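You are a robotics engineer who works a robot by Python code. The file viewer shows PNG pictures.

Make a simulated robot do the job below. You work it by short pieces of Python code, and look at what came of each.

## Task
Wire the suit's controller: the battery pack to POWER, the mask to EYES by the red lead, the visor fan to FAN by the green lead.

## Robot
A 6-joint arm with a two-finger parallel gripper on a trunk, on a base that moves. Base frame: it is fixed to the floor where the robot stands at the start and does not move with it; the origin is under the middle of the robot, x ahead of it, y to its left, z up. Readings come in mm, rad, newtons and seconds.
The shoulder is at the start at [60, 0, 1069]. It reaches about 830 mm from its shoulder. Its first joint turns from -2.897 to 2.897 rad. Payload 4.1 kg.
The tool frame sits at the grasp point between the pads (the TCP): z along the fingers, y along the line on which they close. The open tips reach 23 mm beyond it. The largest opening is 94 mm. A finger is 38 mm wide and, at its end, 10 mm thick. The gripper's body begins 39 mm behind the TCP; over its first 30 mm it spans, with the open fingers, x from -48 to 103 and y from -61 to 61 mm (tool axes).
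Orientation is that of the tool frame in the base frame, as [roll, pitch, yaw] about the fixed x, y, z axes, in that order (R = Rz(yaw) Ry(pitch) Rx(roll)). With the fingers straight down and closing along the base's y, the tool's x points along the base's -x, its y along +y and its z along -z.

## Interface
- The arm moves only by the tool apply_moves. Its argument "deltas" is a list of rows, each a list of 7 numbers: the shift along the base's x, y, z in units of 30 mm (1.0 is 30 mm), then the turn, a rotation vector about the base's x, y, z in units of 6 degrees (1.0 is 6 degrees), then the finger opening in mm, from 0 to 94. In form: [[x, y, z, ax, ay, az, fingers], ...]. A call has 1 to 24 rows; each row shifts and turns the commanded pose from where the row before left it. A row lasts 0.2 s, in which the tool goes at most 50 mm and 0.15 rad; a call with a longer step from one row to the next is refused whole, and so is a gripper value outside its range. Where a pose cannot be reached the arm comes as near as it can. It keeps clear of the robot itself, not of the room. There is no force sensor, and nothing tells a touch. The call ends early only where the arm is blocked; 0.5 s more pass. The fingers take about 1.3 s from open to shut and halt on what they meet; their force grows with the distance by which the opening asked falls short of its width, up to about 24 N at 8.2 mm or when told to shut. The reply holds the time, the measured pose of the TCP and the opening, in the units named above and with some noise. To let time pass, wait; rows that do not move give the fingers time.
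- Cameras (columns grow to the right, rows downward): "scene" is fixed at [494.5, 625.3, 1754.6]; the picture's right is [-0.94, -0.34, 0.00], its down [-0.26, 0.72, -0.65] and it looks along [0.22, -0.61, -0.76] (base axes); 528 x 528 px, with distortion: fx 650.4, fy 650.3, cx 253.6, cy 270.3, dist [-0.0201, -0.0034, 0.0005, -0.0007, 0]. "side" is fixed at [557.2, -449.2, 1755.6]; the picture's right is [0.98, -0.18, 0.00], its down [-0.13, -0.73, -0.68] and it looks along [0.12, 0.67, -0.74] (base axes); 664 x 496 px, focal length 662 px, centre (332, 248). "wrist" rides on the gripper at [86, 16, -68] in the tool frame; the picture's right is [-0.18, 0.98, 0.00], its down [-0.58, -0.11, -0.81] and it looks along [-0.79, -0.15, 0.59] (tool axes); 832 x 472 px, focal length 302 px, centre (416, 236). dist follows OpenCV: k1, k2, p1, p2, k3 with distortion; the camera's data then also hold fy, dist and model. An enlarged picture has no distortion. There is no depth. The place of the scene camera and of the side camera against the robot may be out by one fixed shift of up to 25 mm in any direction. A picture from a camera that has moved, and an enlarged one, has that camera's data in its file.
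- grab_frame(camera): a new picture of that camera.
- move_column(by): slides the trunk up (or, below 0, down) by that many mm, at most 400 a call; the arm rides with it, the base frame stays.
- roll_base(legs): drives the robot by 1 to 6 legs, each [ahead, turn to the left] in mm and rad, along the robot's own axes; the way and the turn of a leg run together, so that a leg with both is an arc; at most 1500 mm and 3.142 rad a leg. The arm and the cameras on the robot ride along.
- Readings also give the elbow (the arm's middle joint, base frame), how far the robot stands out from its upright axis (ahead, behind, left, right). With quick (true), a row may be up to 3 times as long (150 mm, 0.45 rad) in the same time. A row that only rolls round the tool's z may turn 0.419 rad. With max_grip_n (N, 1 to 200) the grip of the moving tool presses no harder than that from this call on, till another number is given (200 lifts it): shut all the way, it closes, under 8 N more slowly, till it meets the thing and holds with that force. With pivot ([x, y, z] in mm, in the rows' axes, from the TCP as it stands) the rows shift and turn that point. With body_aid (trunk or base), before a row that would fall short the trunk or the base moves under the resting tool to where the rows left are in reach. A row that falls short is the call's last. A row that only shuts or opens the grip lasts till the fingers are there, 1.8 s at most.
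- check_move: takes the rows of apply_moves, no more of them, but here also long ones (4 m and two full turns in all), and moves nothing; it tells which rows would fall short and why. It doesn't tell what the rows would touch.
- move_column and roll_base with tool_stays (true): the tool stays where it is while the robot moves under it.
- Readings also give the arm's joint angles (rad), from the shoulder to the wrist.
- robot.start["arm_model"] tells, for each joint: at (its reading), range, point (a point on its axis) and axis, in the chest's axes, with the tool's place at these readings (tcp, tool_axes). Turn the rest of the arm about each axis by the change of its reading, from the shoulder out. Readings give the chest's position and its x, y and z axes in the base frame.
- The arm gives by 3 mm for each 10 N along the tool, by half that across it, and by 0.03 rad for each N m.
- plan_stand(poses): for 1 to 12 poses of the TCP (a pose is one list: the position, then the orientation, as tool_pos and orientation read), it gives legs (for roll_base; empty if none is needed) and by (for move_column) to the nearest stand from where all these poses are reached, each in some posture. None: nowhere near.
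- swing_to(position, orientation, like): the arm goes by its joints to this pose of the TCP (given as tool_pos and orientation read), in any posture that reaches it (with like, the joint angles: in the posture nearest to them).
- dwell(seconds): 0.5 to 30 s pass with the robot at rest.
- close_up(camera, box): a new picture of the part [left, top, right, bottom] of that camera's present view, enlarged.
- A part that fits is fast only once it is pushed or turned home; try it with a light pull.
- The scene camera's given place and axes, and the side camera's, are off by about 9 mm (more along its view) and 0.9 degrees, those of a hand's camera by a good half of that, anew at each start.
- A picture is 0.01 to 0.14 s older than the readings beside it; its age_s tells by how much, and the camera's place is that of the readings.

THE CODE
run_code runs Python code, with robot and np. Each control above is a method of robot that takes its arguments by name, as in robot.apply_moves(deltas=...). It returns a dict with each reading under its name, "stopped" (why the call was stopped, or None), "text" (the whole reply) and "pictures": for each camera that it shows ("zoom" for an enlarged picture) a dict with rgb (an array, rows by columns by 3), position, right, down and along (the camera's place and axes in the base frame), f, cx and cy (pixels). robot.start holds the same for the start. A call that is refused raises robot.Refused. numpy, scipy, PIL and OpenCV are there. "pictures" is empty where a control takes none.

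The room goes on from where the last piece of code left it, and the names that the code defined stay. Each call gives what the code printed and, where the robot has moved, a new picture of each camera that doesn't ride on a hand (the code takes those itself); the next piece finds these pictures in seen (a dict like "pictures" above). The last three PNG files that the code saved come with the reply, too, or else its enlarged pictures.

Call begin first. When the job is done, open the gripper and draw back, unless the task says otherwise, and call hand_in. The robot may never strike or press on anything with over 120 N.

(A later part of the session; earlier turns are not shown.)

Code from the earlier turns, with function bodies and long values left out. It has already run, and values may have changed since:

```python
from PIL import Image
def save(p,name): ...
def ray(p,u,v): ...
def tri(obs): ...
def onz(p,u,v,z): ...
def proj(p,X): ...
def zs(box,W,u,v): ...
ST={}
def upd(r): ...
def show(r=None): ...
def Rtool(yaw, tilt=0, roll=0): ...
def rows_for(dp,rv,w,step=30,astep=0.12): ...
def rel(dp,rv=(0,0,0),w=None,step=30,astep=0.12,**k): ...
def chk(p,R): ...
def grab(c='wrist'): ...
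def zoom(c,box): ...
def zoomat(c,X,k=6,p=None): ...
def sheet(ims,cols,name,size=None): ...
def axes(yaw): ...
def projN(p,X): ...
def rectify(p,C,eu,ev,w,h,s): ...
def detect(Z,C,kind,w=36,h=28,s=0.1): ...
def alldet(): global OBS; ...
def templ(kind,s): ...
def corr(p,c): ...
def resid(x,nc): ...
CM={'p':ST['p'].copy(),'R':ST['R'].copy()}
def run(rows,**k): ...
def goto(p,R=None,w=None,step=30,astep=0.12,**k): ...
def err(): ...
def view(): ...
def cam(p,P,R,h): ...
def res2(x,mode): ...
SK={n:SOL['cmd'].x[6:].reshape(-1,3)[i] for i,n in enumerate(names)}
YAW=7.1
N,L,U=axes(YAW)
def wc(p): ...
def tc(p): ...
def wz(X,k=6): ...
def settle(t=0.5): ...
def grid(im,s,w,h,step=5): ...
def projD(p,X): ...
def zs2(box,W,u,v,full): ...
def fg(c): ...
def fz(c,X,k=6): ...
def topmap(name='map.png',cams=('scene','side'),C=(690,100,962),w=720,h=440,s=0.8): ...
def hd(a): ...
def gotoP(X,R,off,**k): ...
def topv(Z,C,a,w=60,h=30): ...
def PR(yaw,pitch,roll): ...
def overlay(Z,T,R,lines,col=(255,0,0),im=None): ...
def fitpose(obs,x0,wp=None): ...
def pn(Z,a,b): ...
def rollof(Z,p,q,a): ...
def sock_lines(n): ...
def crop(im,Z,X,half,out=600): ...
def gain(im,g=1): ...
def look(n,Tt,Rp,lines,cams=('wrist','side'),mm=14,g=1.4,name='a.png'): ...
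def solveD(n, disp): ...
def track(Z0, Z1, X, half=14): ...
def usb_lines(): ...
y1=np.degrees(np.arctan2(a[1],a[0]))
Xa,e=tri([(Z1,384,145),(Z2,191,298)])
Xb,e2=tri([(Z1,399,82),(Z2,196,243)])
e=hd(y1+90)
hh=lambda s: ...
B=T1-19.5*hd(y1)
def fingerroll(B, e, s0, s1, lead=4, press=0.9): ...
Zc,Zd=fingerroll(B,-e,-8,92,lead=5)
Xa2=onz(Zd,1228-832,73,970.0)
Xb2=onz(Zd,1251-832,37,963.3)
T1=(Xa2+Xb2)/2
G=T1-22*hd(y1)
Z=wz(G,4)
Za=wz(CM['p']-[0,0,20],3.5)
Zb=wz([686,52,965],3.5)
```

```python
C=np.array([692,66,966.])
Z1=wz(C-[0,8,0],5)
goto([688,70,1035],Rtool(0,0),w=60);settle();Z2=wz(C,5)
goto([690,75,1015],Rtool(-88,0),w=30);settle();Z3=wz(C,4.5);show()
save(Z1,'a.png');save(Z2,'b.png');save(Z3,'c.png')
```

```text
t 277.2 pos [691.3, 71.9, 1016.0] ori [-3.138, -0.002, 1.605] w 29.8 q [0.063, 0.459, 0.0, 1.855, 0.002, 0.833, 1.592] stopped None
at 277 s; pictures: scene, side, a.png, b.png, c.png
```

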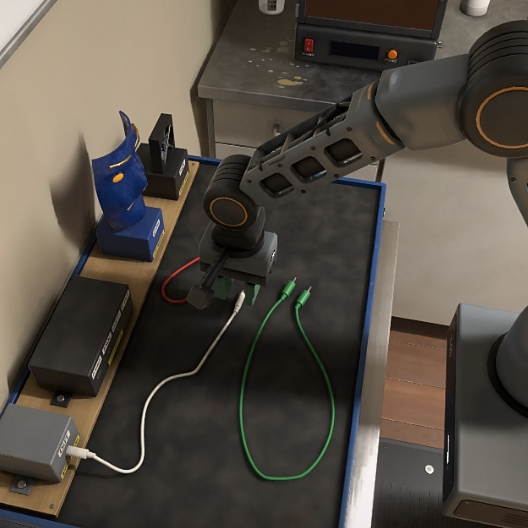

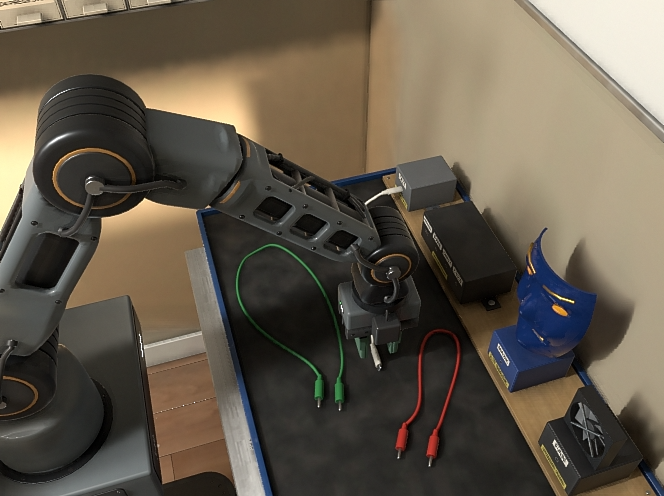

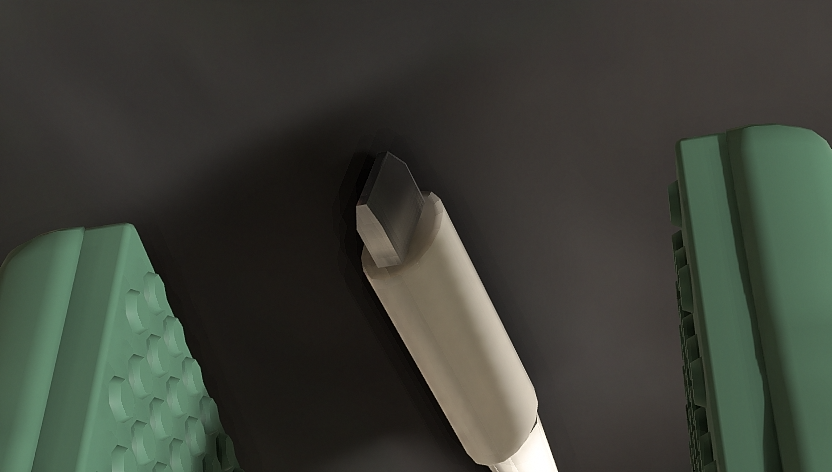

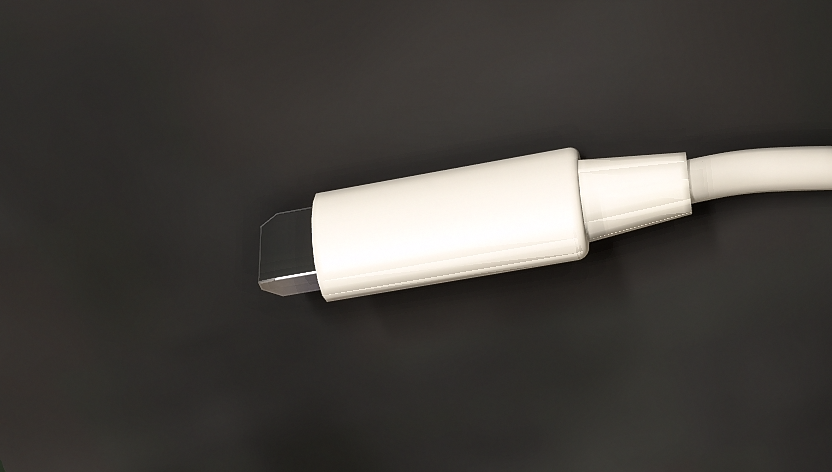

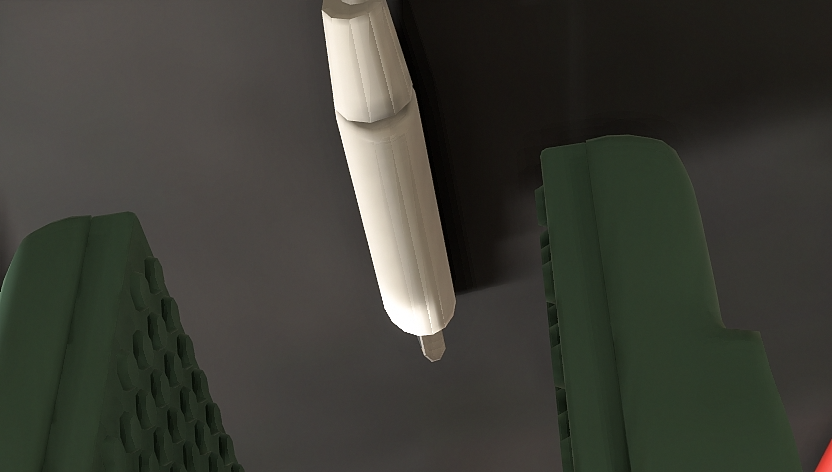

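```python
ns=[pn(Z1,(366,276),(468,452)),pn(Z1,(446,212),(535,392)),pn(Z2,(320,192),(568,148)),pn(Z2,(330,301),(578,260)),pn(Z3,(338,125),(384,305)),pn(Z3,(416,100),(455,300))]
a=np.linalg.svd(np.array(ns))[2][-1];a*=np.sign(a@hd(-90));y1=np.degrees(np.arctan2(a[1],a[0]));print(y1,np.degrees(np.arcsin(a[2])),np.degrees(np.array(ns)@a))
ro=rollof(Z1,(364,204),(387,152),a);print('roll',ro)
Xa,e1=tri([(Z1,360.5,205),(Z2,260,285),(Z3,435,360)]);Xb,e2=tri([(Z1,383,153),(Z2,261,226)]);print(Xa,e1,Xb,e2)
T1=Xa-3.55*(hd(y1+90)*np.cos(np.radians(ro))+U*np.sin(np.radians(ro)));print(T1)
e=hd(y1+90);s0=90-ro;G=T1-27*hd(y1);G[2]=0
n=12;ss=np.radians(np.linspace(s0,90,n+1));ds=ss[1]-ss[0];travel=sum(hh(s+ds/2)*ds for s in ss[:-1]);print('plug travel',travel)
p0=G-e*travel
goto(p0+[0,0,1004],Rtool(y1),w=7);settle();show();Za=wz(G+[0,0,966],4)
goto(p0+[0,0,984.4+2*hh(ss[0])-.9],step=2);settle();Zb=wz(G+[0,0,966],4)
run([list((e*2*hh(s+ds/2)*ds+np.array([0,0,2*(hh(s+ds)-hh(s))-.12]))/30)+[0,0,0,7] for s in ss[:-1]]);settle();Zc=wz(G+[0,0,966],4);show();print(err())
T=G+27*hd(y1)+e*travel+[0,0,964];Zs=fz('side',T);q=crop(Zs['rgb'],Zs,T,60,472)
sheet([Za['rgb'][:,180:652],Zb['rgb'][:,180:652],Zc['rgb'][:,180:652],q['rgb']],2,'a.png')
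```

```text
-87.66283586509338 -2.3329453625252783 [-0.45  0.1   0.22  0.06 -0.03 -0.06]
roll 74.2562131358675
[693.01  50.43 969.01] [1.31, 0.6, 1.05] [691.54  50.35 962.24] [0.99, 0.99]
[692.05  50.39 965.6 ]
plug travel 6.1493078975202025
t 278.8 pos [687.2, 74.8, 1004.9] ori [-3.139, -0.002, 1.609] w 9.9 q [0.058, 0.466, 0.0, 1.881, 0.002, 0.799, 1.597] stopped None
t 284.1 pos [698.1, 75.0, 991.1] ori [-3.137, 0.0, 1.607] w 8.0 q [0.058, 0.527, 0.0, 1.834, 0.0, 0.785, 1.599] stopped None
(array([ 1.01, -2.61,  1.64]), array([-0.01,  0.26, -0.26]))
at 284 s; pictures: scene, side, a.png
```

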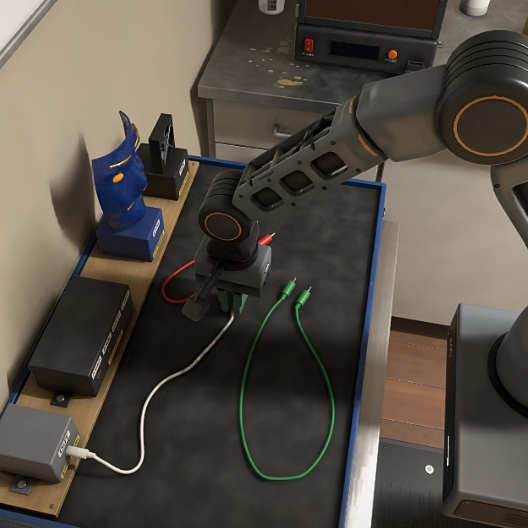

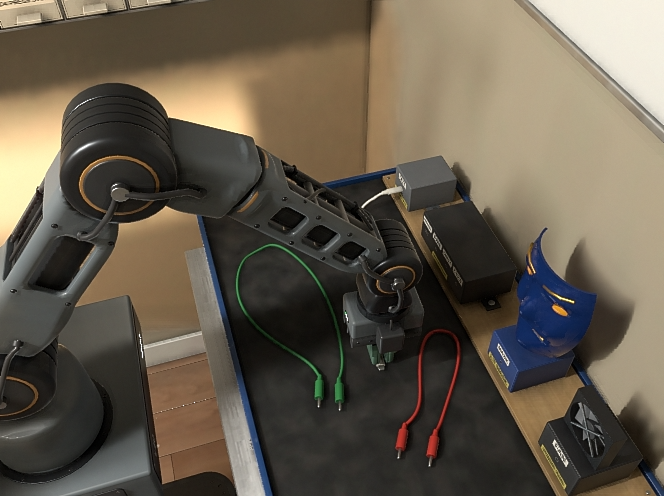

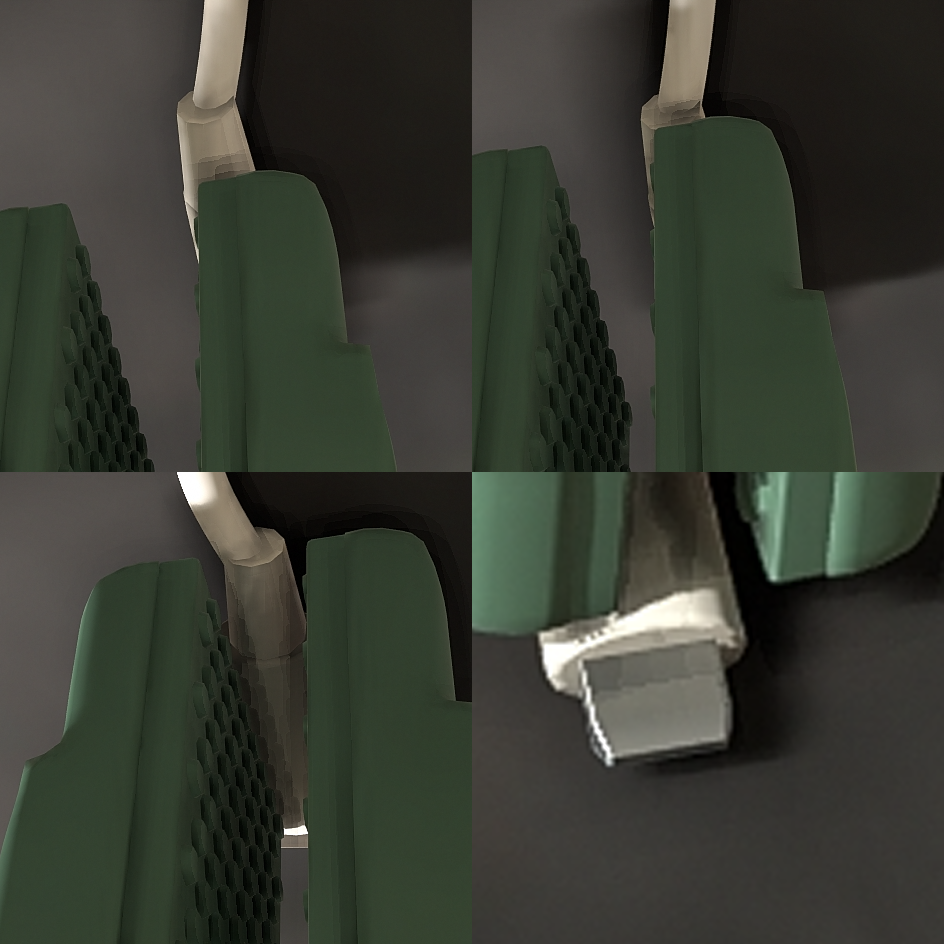

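```python
ims=[]
def sideshot(T,half=70,out=400):
    Zs=fz('side',T);return crop(gain(Zs['rgb'],1.3),Zs,T,half,out)
for dz in(2.2,1,1,1.5,3,6):
    rel([0,0,dz],step=.5 if dz<3 else 1.5);settle();ims.append(sideshot(T+[-3,3,0])['rgb']);print(CM['p'][2],ST['p'][2],ST['w'])
sheet(ims,3,'a.png')
```

```text
991.6600000000003 992.1 8.0
992.6600000000003 993.3 7.9
993.6600000000003 994.6 7.9
995.1600000000003 995.8 7.9
998.1600000000003 997.8 7.9
1004.1600000000003 1004.1 7.9
at 292 s; pictures: scene, side, a.png
```

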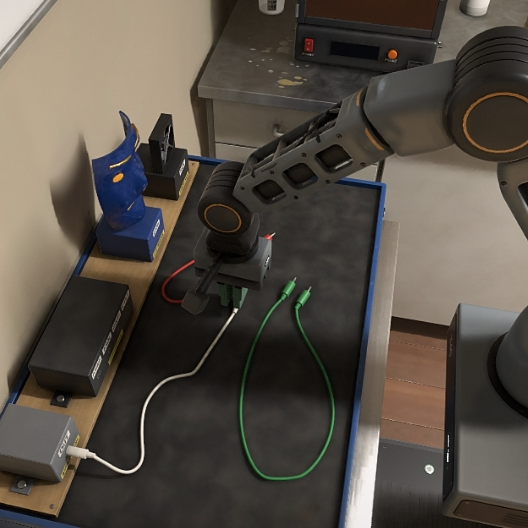

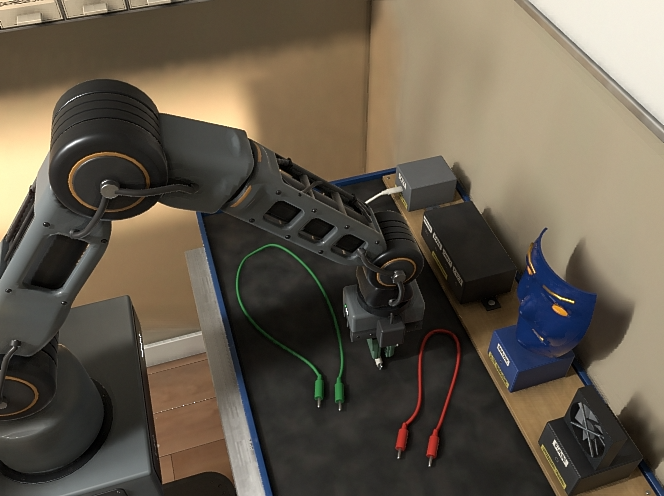

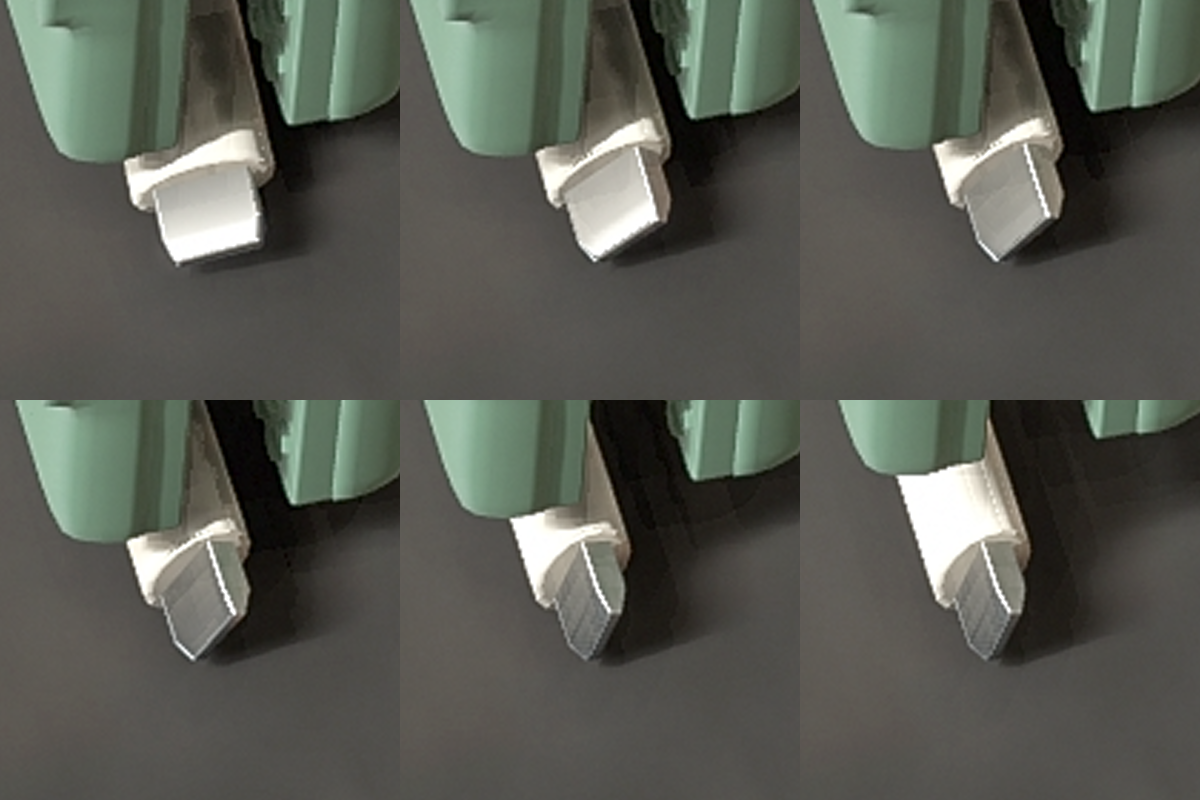

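```python
goto([690,77.3,1012],step=6);settle();Z3=wz([693,64,966],4.5)
im=overlay(Z3,np.array([694.3,50.4,965.8]),PR(y1,0,70),usb_lines());Image.fromarray(im).save('a.png')
q=sideshot(np.array([693,58,965]),90,600);Image.fromarray(overlay(q,np.array([694.3,50.4,965.8]),PR(y1,0,70),usb_lines())).save('b.png')
```

```text
at 294 s; pictures: scene, side, a.png, b.png
```

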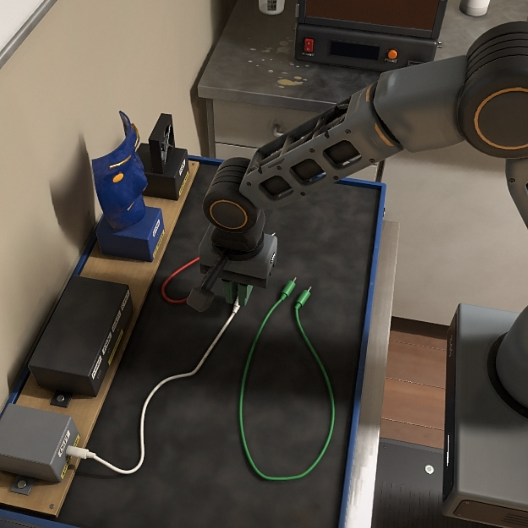

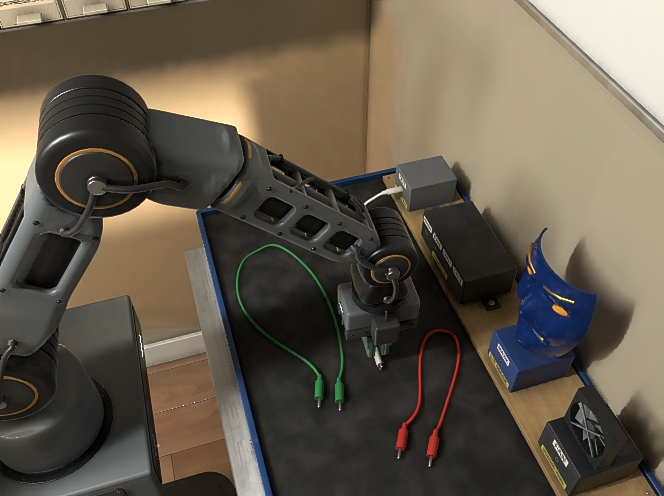

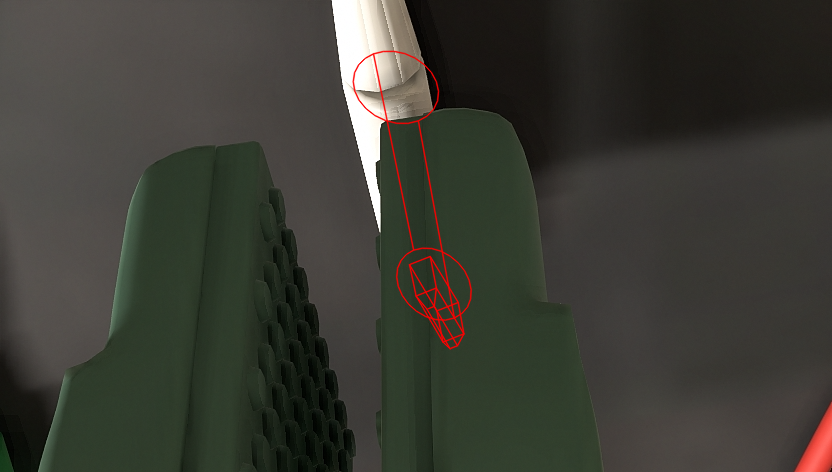

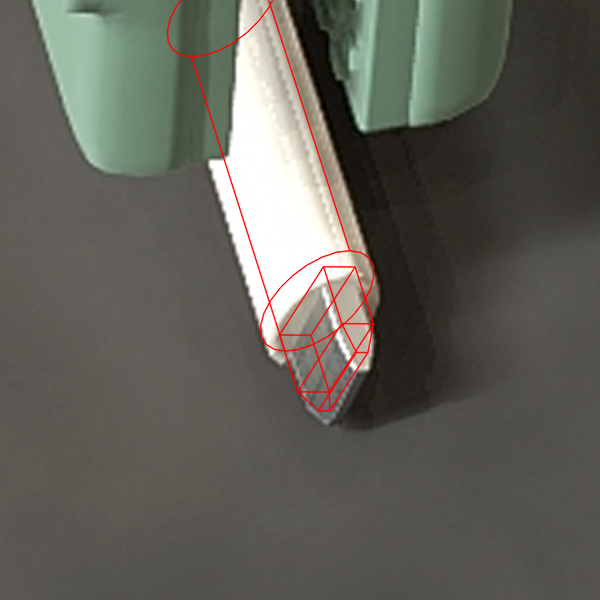

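```python
y1=-86.5;e=hd(y1+90)
p0=np.array([684.2,77.5,0])
goto(p0+[0,0,1000],Rtool(y1),step=5);goto(p0+[0,0,995.8],step=2);settle()
ims=[sideshot(T+[-3,3,0])['rgb']]
ss=np.radians(np.linspace(20,90,11));ds=ss[1]-ss[0]
run([list((e*.9+np.array([0,0,2*(hh(s+ds)-hh(s))]))/30)+[0,0,0,7] for s in ss[:-1]]);settle();print(CM['p'],err(),ST['w'])
ims.append(sideshot(T+[-3,3,0])['rgb']);ims.append(crop(wz(CM['p']-[0,0,24],4)['rgb'],wz(CM['p']-[0,0,24],4),CM['p']-[0,0,24],236,400)['rgb'])
sheet(ims,3,'a.png')
```

```text
[693.18  78.05 991.46] (array([ 1.62, -1.25,  0.84]), array([ 0.05,  0.15, -0.28])) 8.0
at 299 s; pictures: scene, side, a.png
```

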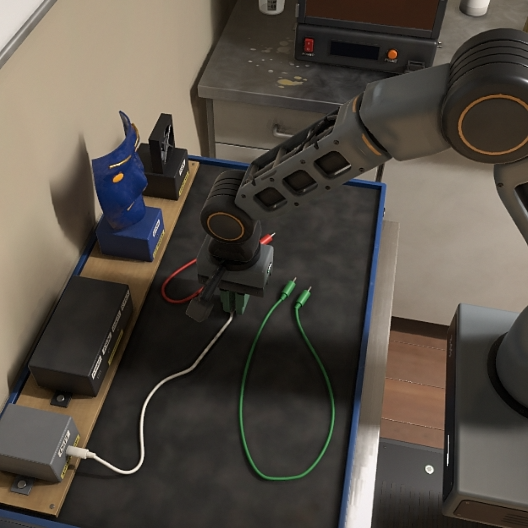

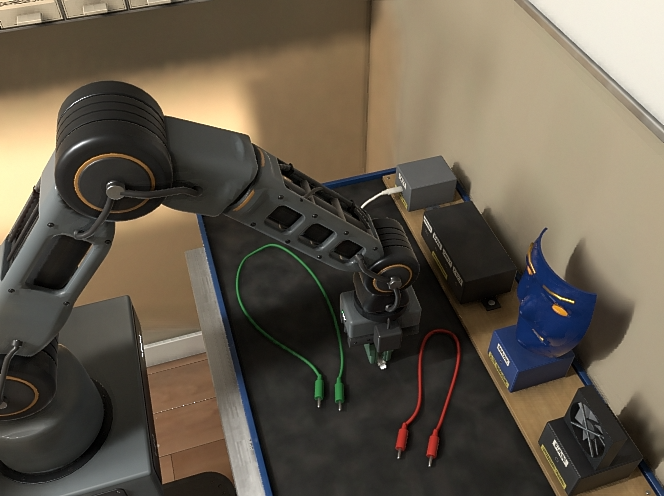

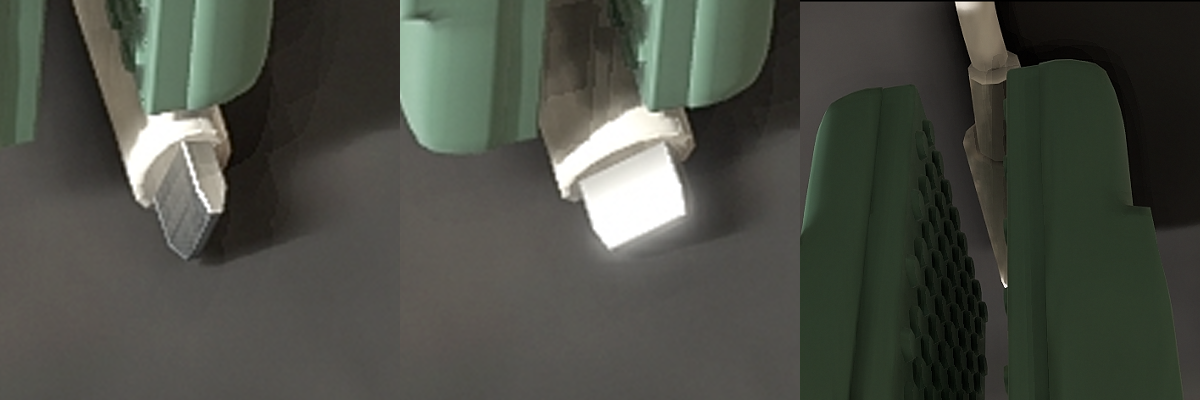

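```python
ims=[];im2=[]
def two():
    ims.append(sideshot(T+[-2,3,0])['rgb']);Z=wz(CM['p']-[0,0,24],4);im2.append(crop(gain(Z['rgb'],1.5),Z,CM['p']-[0,0,24],236,400)['rgb'])
for dl,dz in((1.3,-.7),(1.2,-.7),(0,-1.2)):
    rel(e*dl+[0,0,dz],step=.5);settle();two();print(CM['p'],err(),ST['w'])
sheet(ims+im2,3,'a.png')
```

```text
[694.48  78.13 990.76] (array([ 3.02, -3.13,  1.24]), array([ 0.11,  0.16, -0.28])) 8.0
[695.68  78.2  990.06] (array([ 1.62, -2.7 ,  0.54]), array([ 0.05,  0.15, -0.28])) 8.0
[695.68  78.2  988.86] (array([ 1.82, -2.6 ,  1.24]), array([ 0.05,  0.15, -0.28])) 8.1
at 303 s; pictures: scene, side, a.png
```

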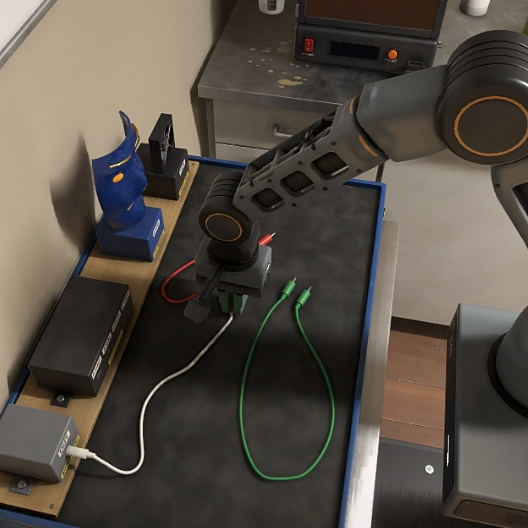

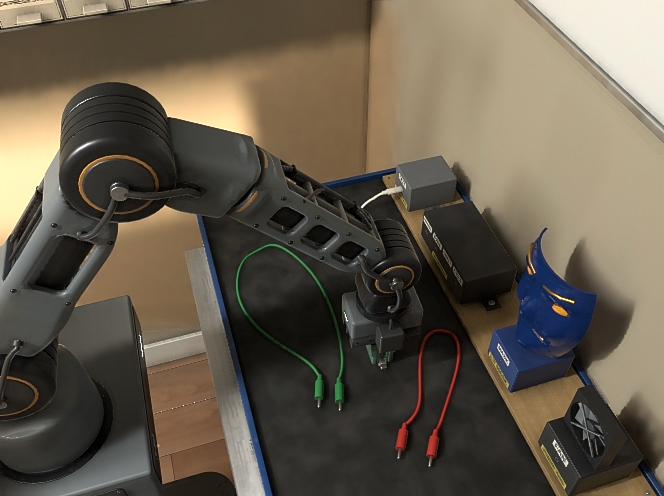

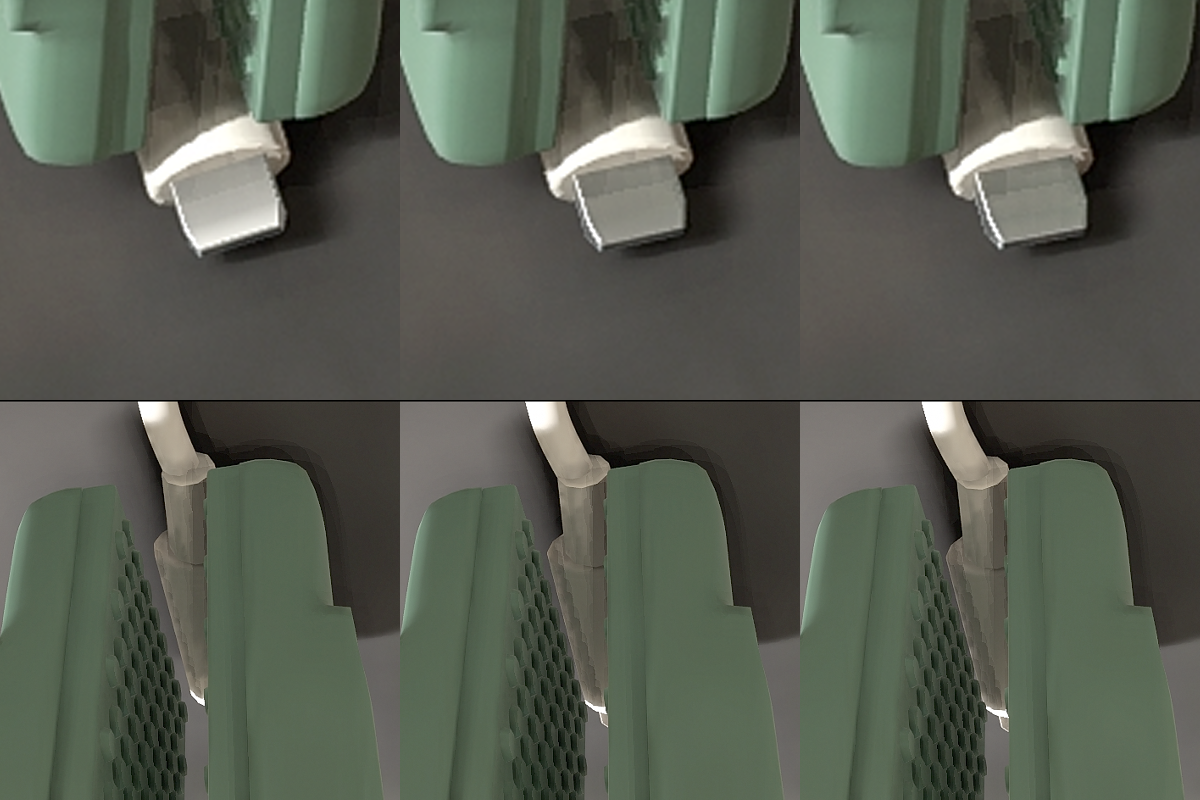

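```python
ims=[];im2=[]
rel([0,0,1.6],step=.8);y1=-88.6;e=hd(y1+90)
goto(CM['p']+e*1.3,Rtool(y1),step=.4,astep=.01);settle();two()
rel([0,0,-1.6],step=.5);settle();two();print(CM['p'],err(),ST['w'])
rel([0,0,-2],step=.5);settle();two();print(CM['p'],err(),ST['w'])
sheet(ims+im2,3,'a.png')
```

```text
[696.98  78.23 988.86] (array([ 2.02, -3.53,  2.14]), array([-0.01,  0.21,  0.22])) 8.0
[696.98  78.23 986.86] (array([ 2.02, -3.53,  3.84]), array([-0.12,  0.09,  0.22])) 8.1
at 308 s; pictures: scene, side, a.png
```

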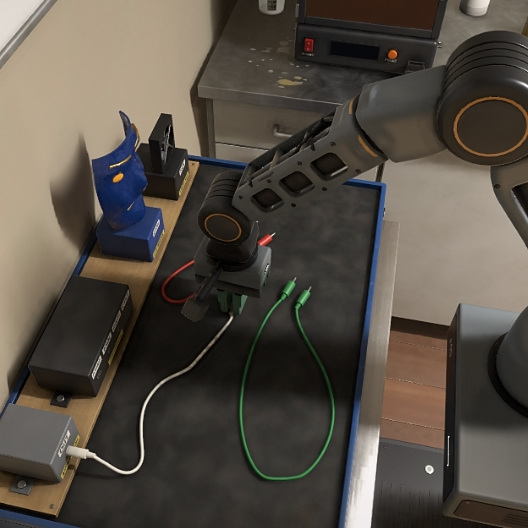

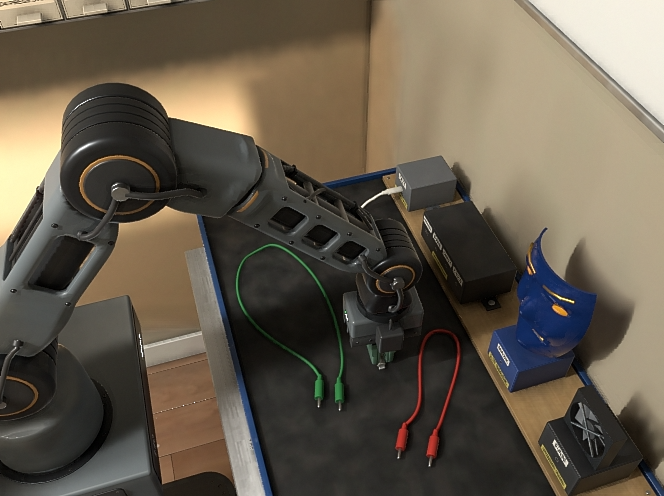

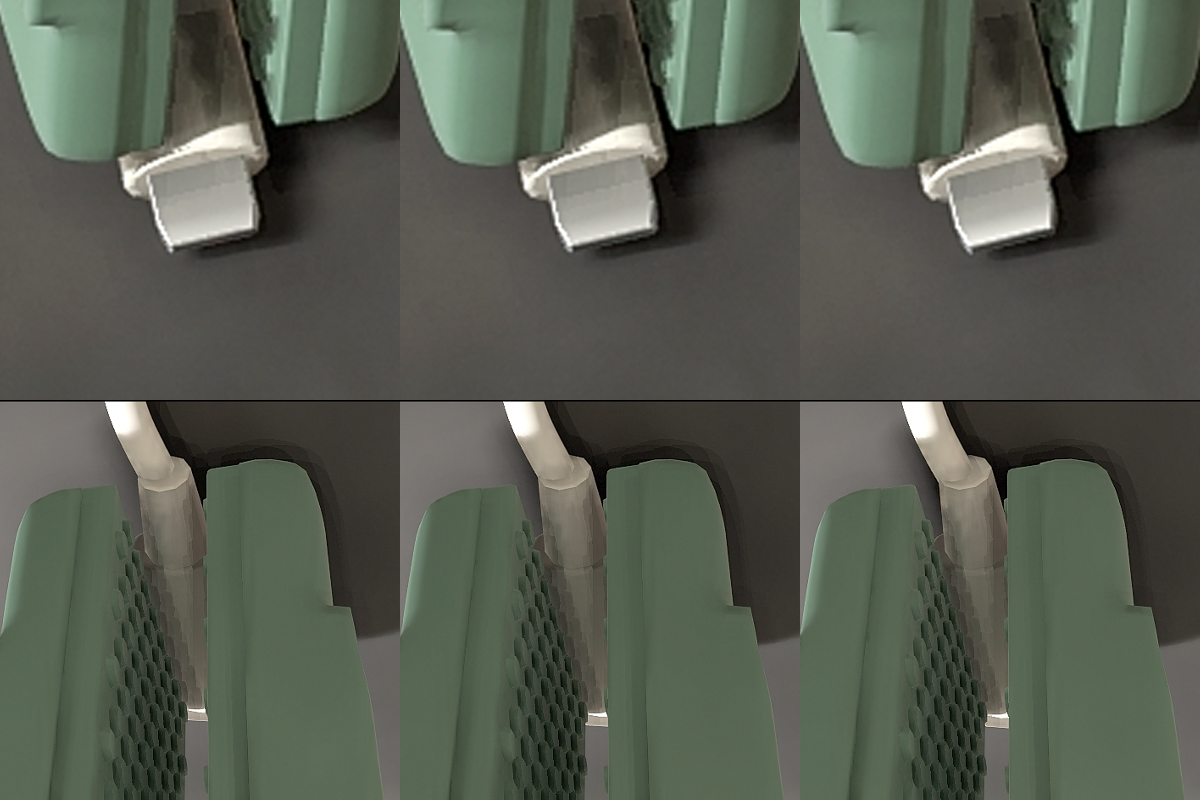

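```python
rel([0,0,6],step=1.5);rel([0,0,8],step=2);goto([686,78.2,1002],step=3);settle()
q=sideshot(T+[-3,3,0]);Z3=wz([693,70,966],4.5)
Tg=np.array([694.3,49.5,965.8])
sheet([overlay(q,Tg,PR(y1,0,70),usb_lines()),crop(overlay(Z3,Tg,PR(y1,0,70),usb_lines()),Z3,[693,70,966],236,400)['rgb']],2,'a.png')
```

```text
at 312 s; pictures: scene, side, a.png
```

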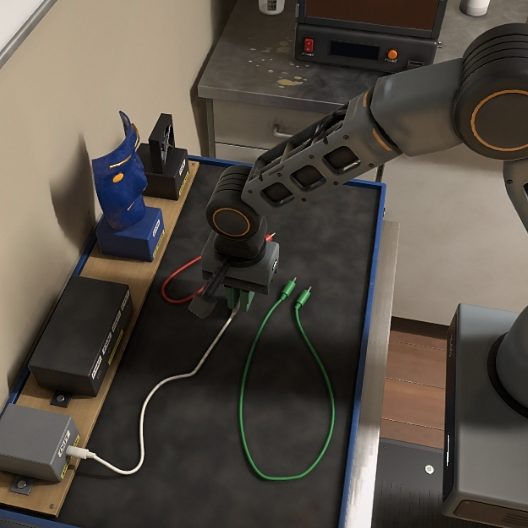

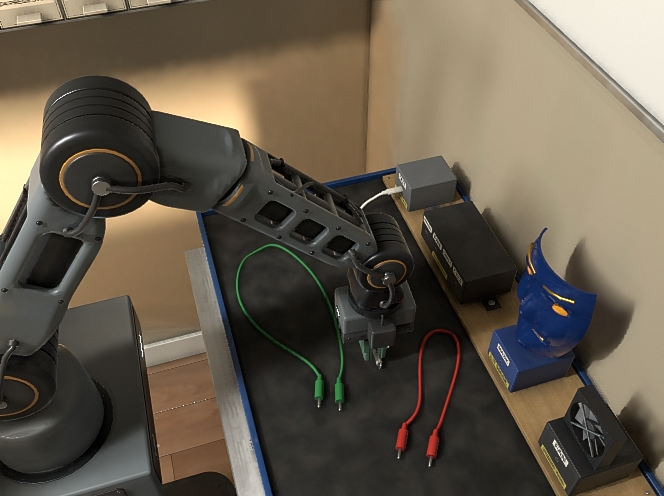

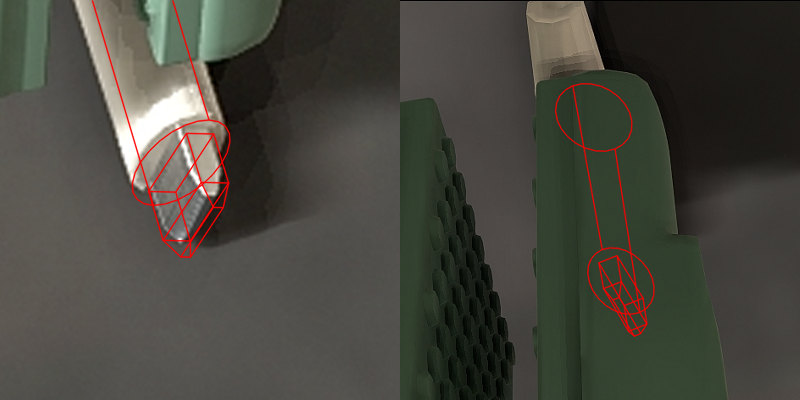

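```python
y1=-87.8;e=hd(y1+90)
p0=np.array([683.9,80.2,0])
goto(p0+[0,0,1000],Rtool(y1),step=5);goto(p0+[0,0,995.8],step=2);settle()
run([list((e*.9+np.array([0,0,2*(hh(s+ds)-hh(s))]))/30)+[0,0,0,7] for s in ss[:-1]]);settle()
ims=[];im2=[];two()
for dl,dz in((1.1,-1.0),(0.8,-1.0),(0.6,-.6)):
    rel(e*dl+[0,0,dz],step=.5);settle();two();print(CM['p'],err(),ST['w'])
sheet(ims+im2,4,'a.png')
```

```text
[693.99  80.59 990.46] (array([ 2.71, -2.59,  0.84]), array([ 0.05,  0.21, -0.01])) 7.9
[694.79  80.62 989.46] (array([ 1.11, -3.22,  0.64]), array([ 0.16,  0.21, -0.01])) 7.8
[695.39  80.64 988.86] (array([ 0.51, -3.34,  1.24]), array([ 0.16,  0.21, -0.01])) 7.8
at 321 s; pictures: scene, side, a.png
```

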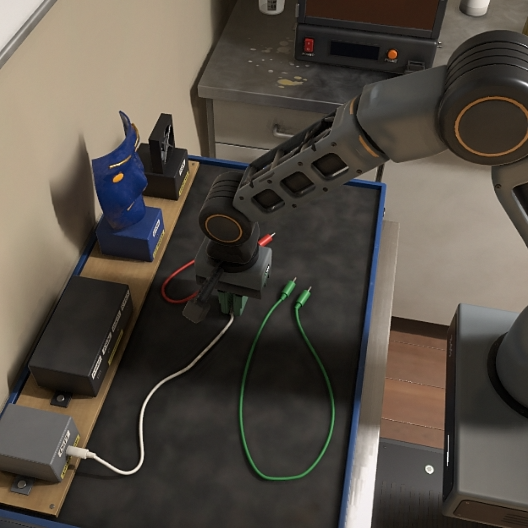

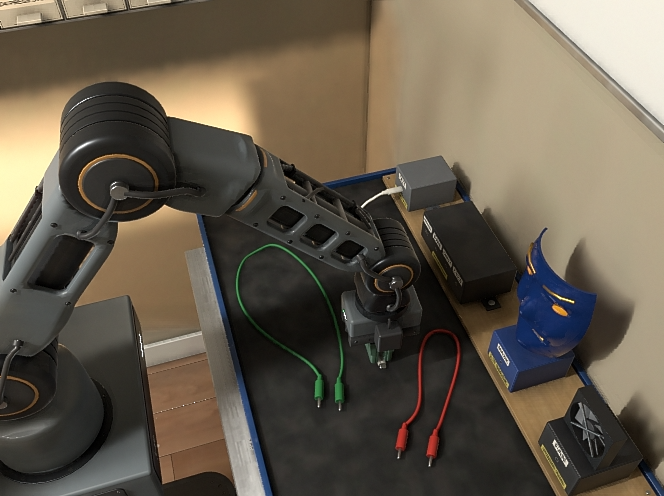

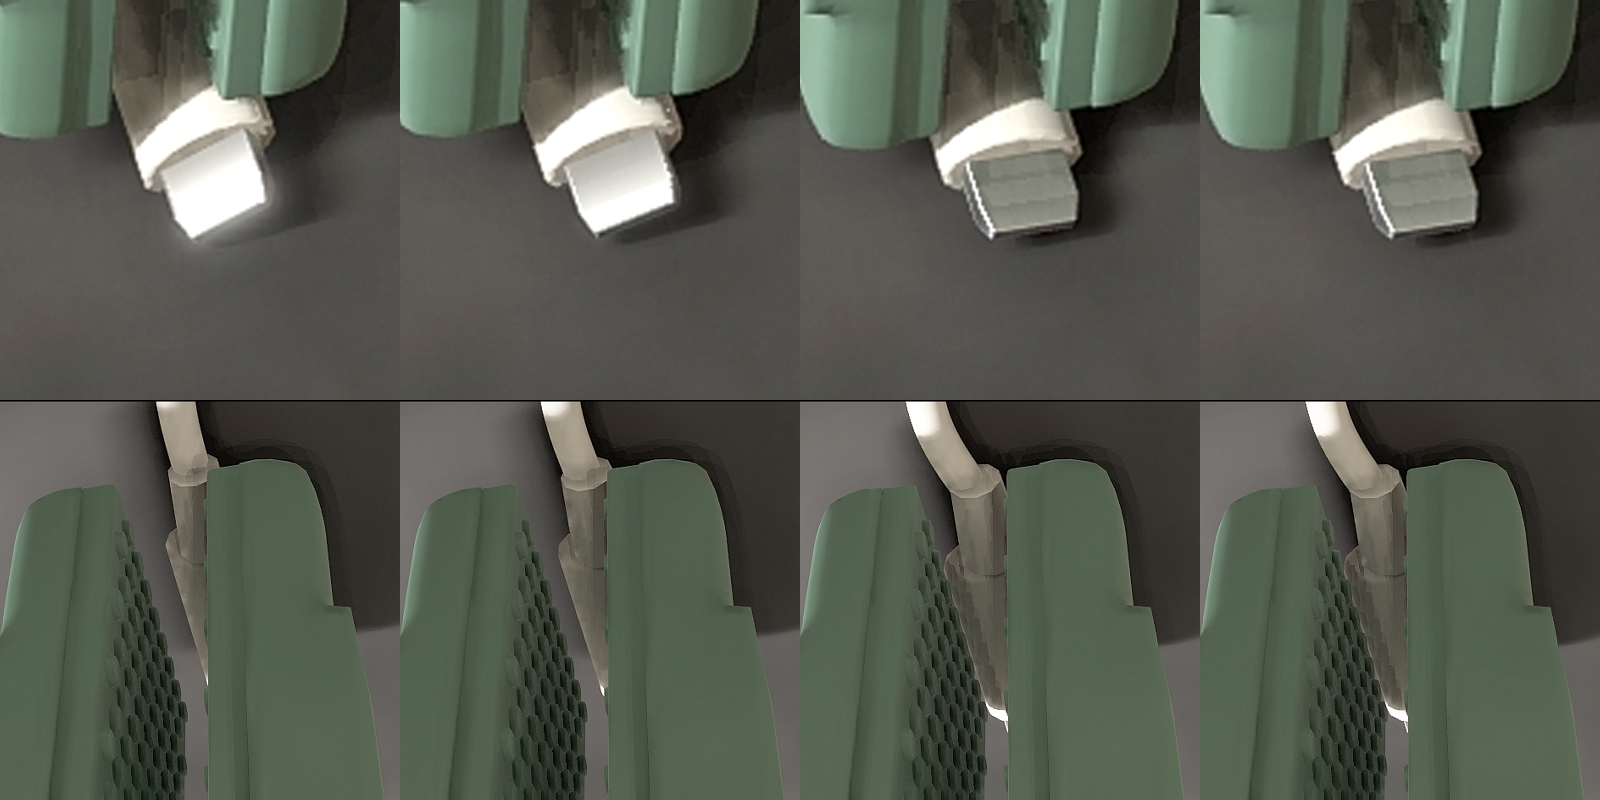

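```python
ims=[];im2=[]
goto([CM['p'][0]-.3,CM['p'][1],985.3],step=.7);settle();two();print(CM['p'],err(),ST['w'])
rel([0,0,0],w=11.5);settle();two();print(CM['p'],err(),ST['w'])
sheet(ims+im2,2,'a.png')
```

```text
[695.09  80.64 985.3 ] (array([ 3.41, -3.34,  4.1 ]), array([-0.23,  0.08, -0.07])) 8.3
[695.09  80.64 985.3 ] (array([ 2.21, -3.34, -0.9 ]), array([ 0.11,  0.04, -0.07])) 11.4
at 324 s; pictures: scene, side, a.png
```

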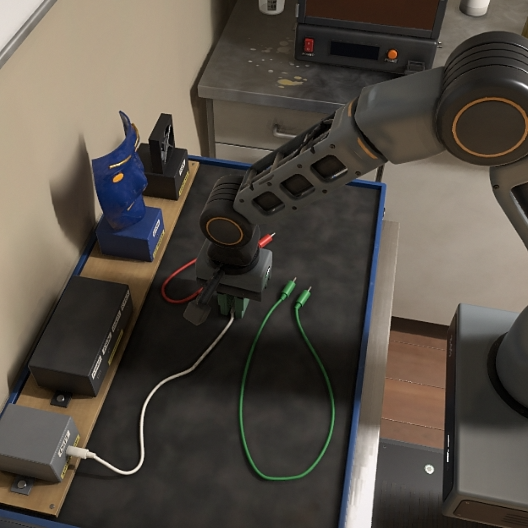

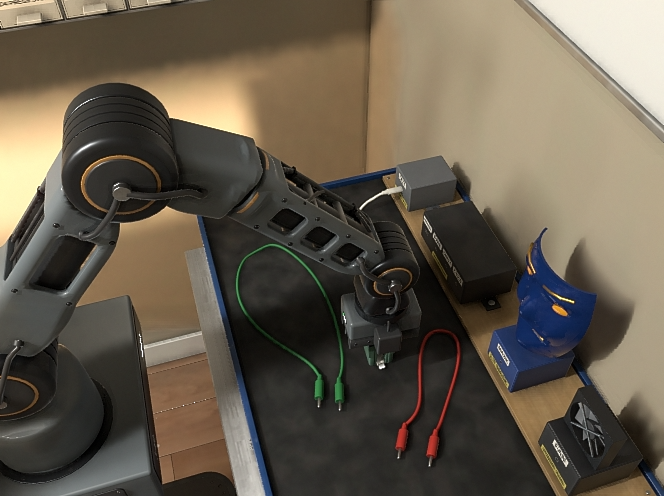

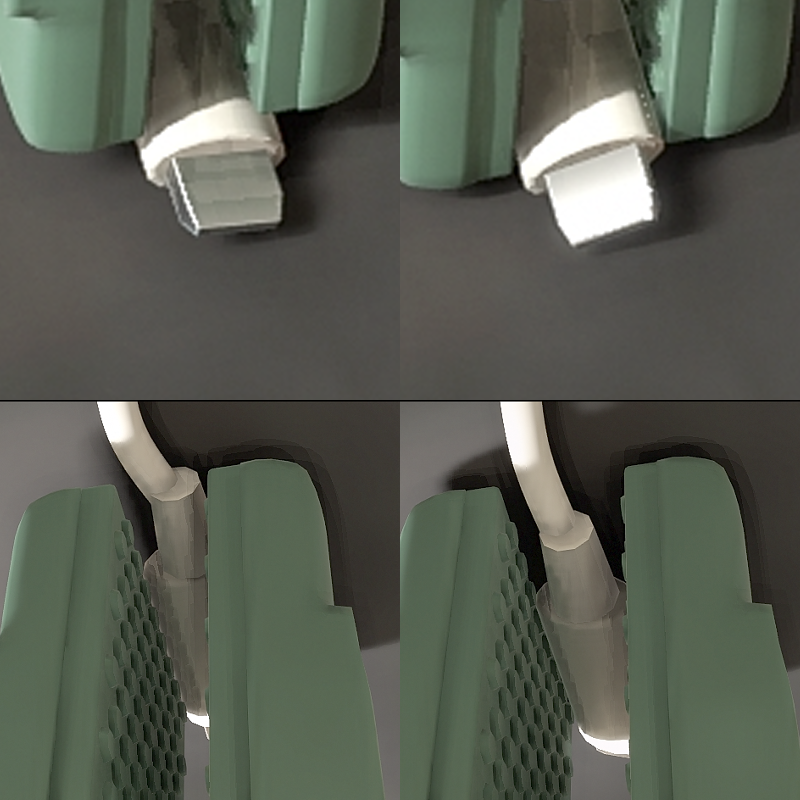

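```python
ims=[];im2=[]
rel([0,0,0],w=0,max_grip_n=6);settle();two();print(ST['w'])
rel([0,0,0],w=0,max_grip_n=20);settle();two();print(ST['w'])
sheet(ims+im2,2,'a.png')
rel([0,6,30],step=6);settle();show()
Tt=np.array([-29.5,0,20.5]);Rp=np.diag([-1.,1,-1])@PR(0,0,15)
Tn=CM['p']+CM['R']@Tt
qs=sideshot(Tn,60,520);Zw=wz(CM['p']-[0,0,20],5);qw=crop(gain(Zw['rgb'],1.5),Zw,CM['p']-[0,0,20],236,520)
sheet([qs['rgb'],qw['rgb'],overlay(qs,Tn,CM['R']@Rp,usb_lines()),overlay(qw,Tn,CM['R']@Rp,usb_lines())],2,'b.png')
```

```text
10.7
10.5
t 328.7 pos [698.2, 83.2, 1015.6] ori [-3.141, -0.002, 1.608] w 10.5 q [0.038, 0.473, 0.0, 1.829, 0.003, 0.84, 1.616] stopped None
at 329 s; pictures: scene, side, a.png, b.png
```

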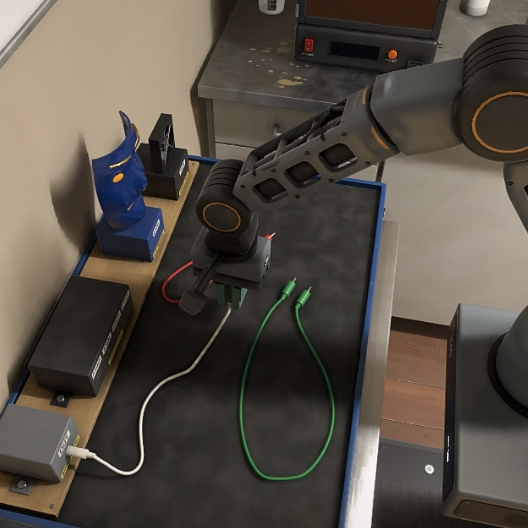

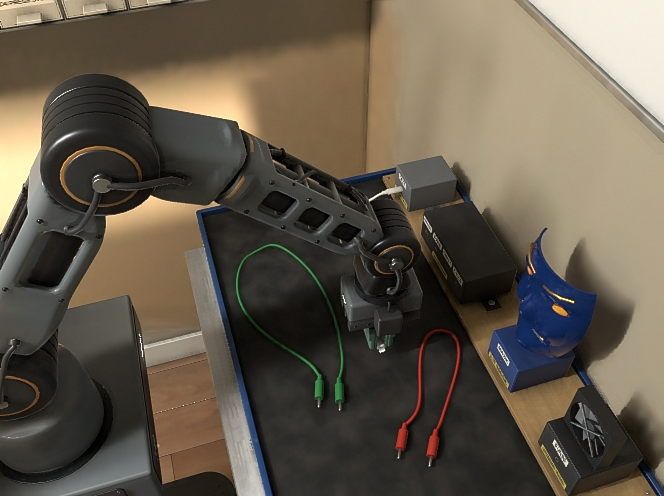

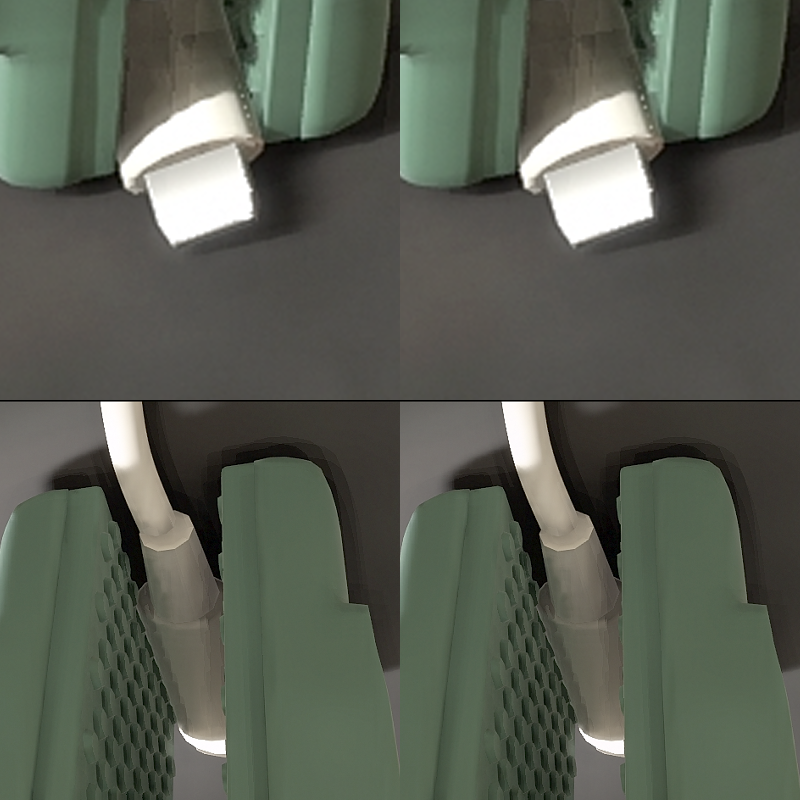

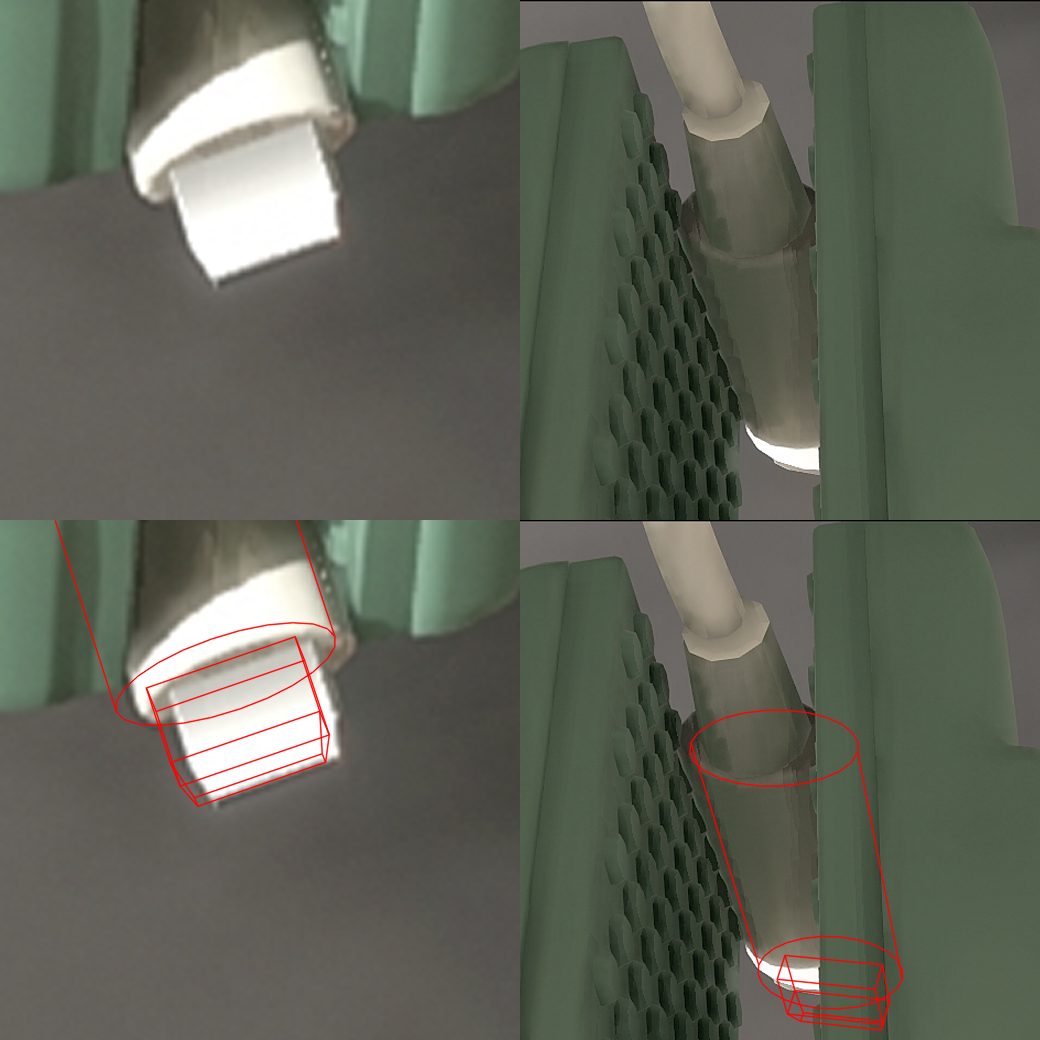

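```python
Tt=np.array([-27.9,0,21.2]);Rp=np.diag([-1.,1,-1])@PR(0,-2.5,16.5)
for P,y in(([675,130,1025],-65),([665,185,1030],-30),([700,238,1028],0)):
    goto(P,Rtool(y),step=15,astep=.1)
Rins=PR(YAW,0,0)@Rp.T
gotoP(SK['POWER']-30*N,Rins,Tt,step=12,astep=.08);settle();show();print(err())
topmap(cams=('side',))
gotoP(SK['POWER']-6*N,Rins,Tt,step=6);settle();show();print(err())
look('POWER',Tt,Rp,usb_lines())
```

```text
t 335.5 pos [760.7, 259.6, 1015.5] ori [-2.855, 0.044, -3.007] w 10.5 q [-0.363, 0.806, 0.0, 1.278, -0.314, 1.138, 0.501] stopped None
(array([ 1.51, -3.24,  0.1 ]), array([ 0.11, -0.11, -0.09]))
t 337.1 pos [785.9, 261.5, 1015.8] ori [-2.855, 0.046, -3.008] w 10.5 q [-0.347, 0.892, 0.0, 1.124, -0.305, 1.199, 0.464] stopped None
(array([ 2.89, -4.3 ,  0.4 ]), array([ 0.13, -0.22, -0.15]))
at 337 s; pictures: scene, side, map.png, a.png
```

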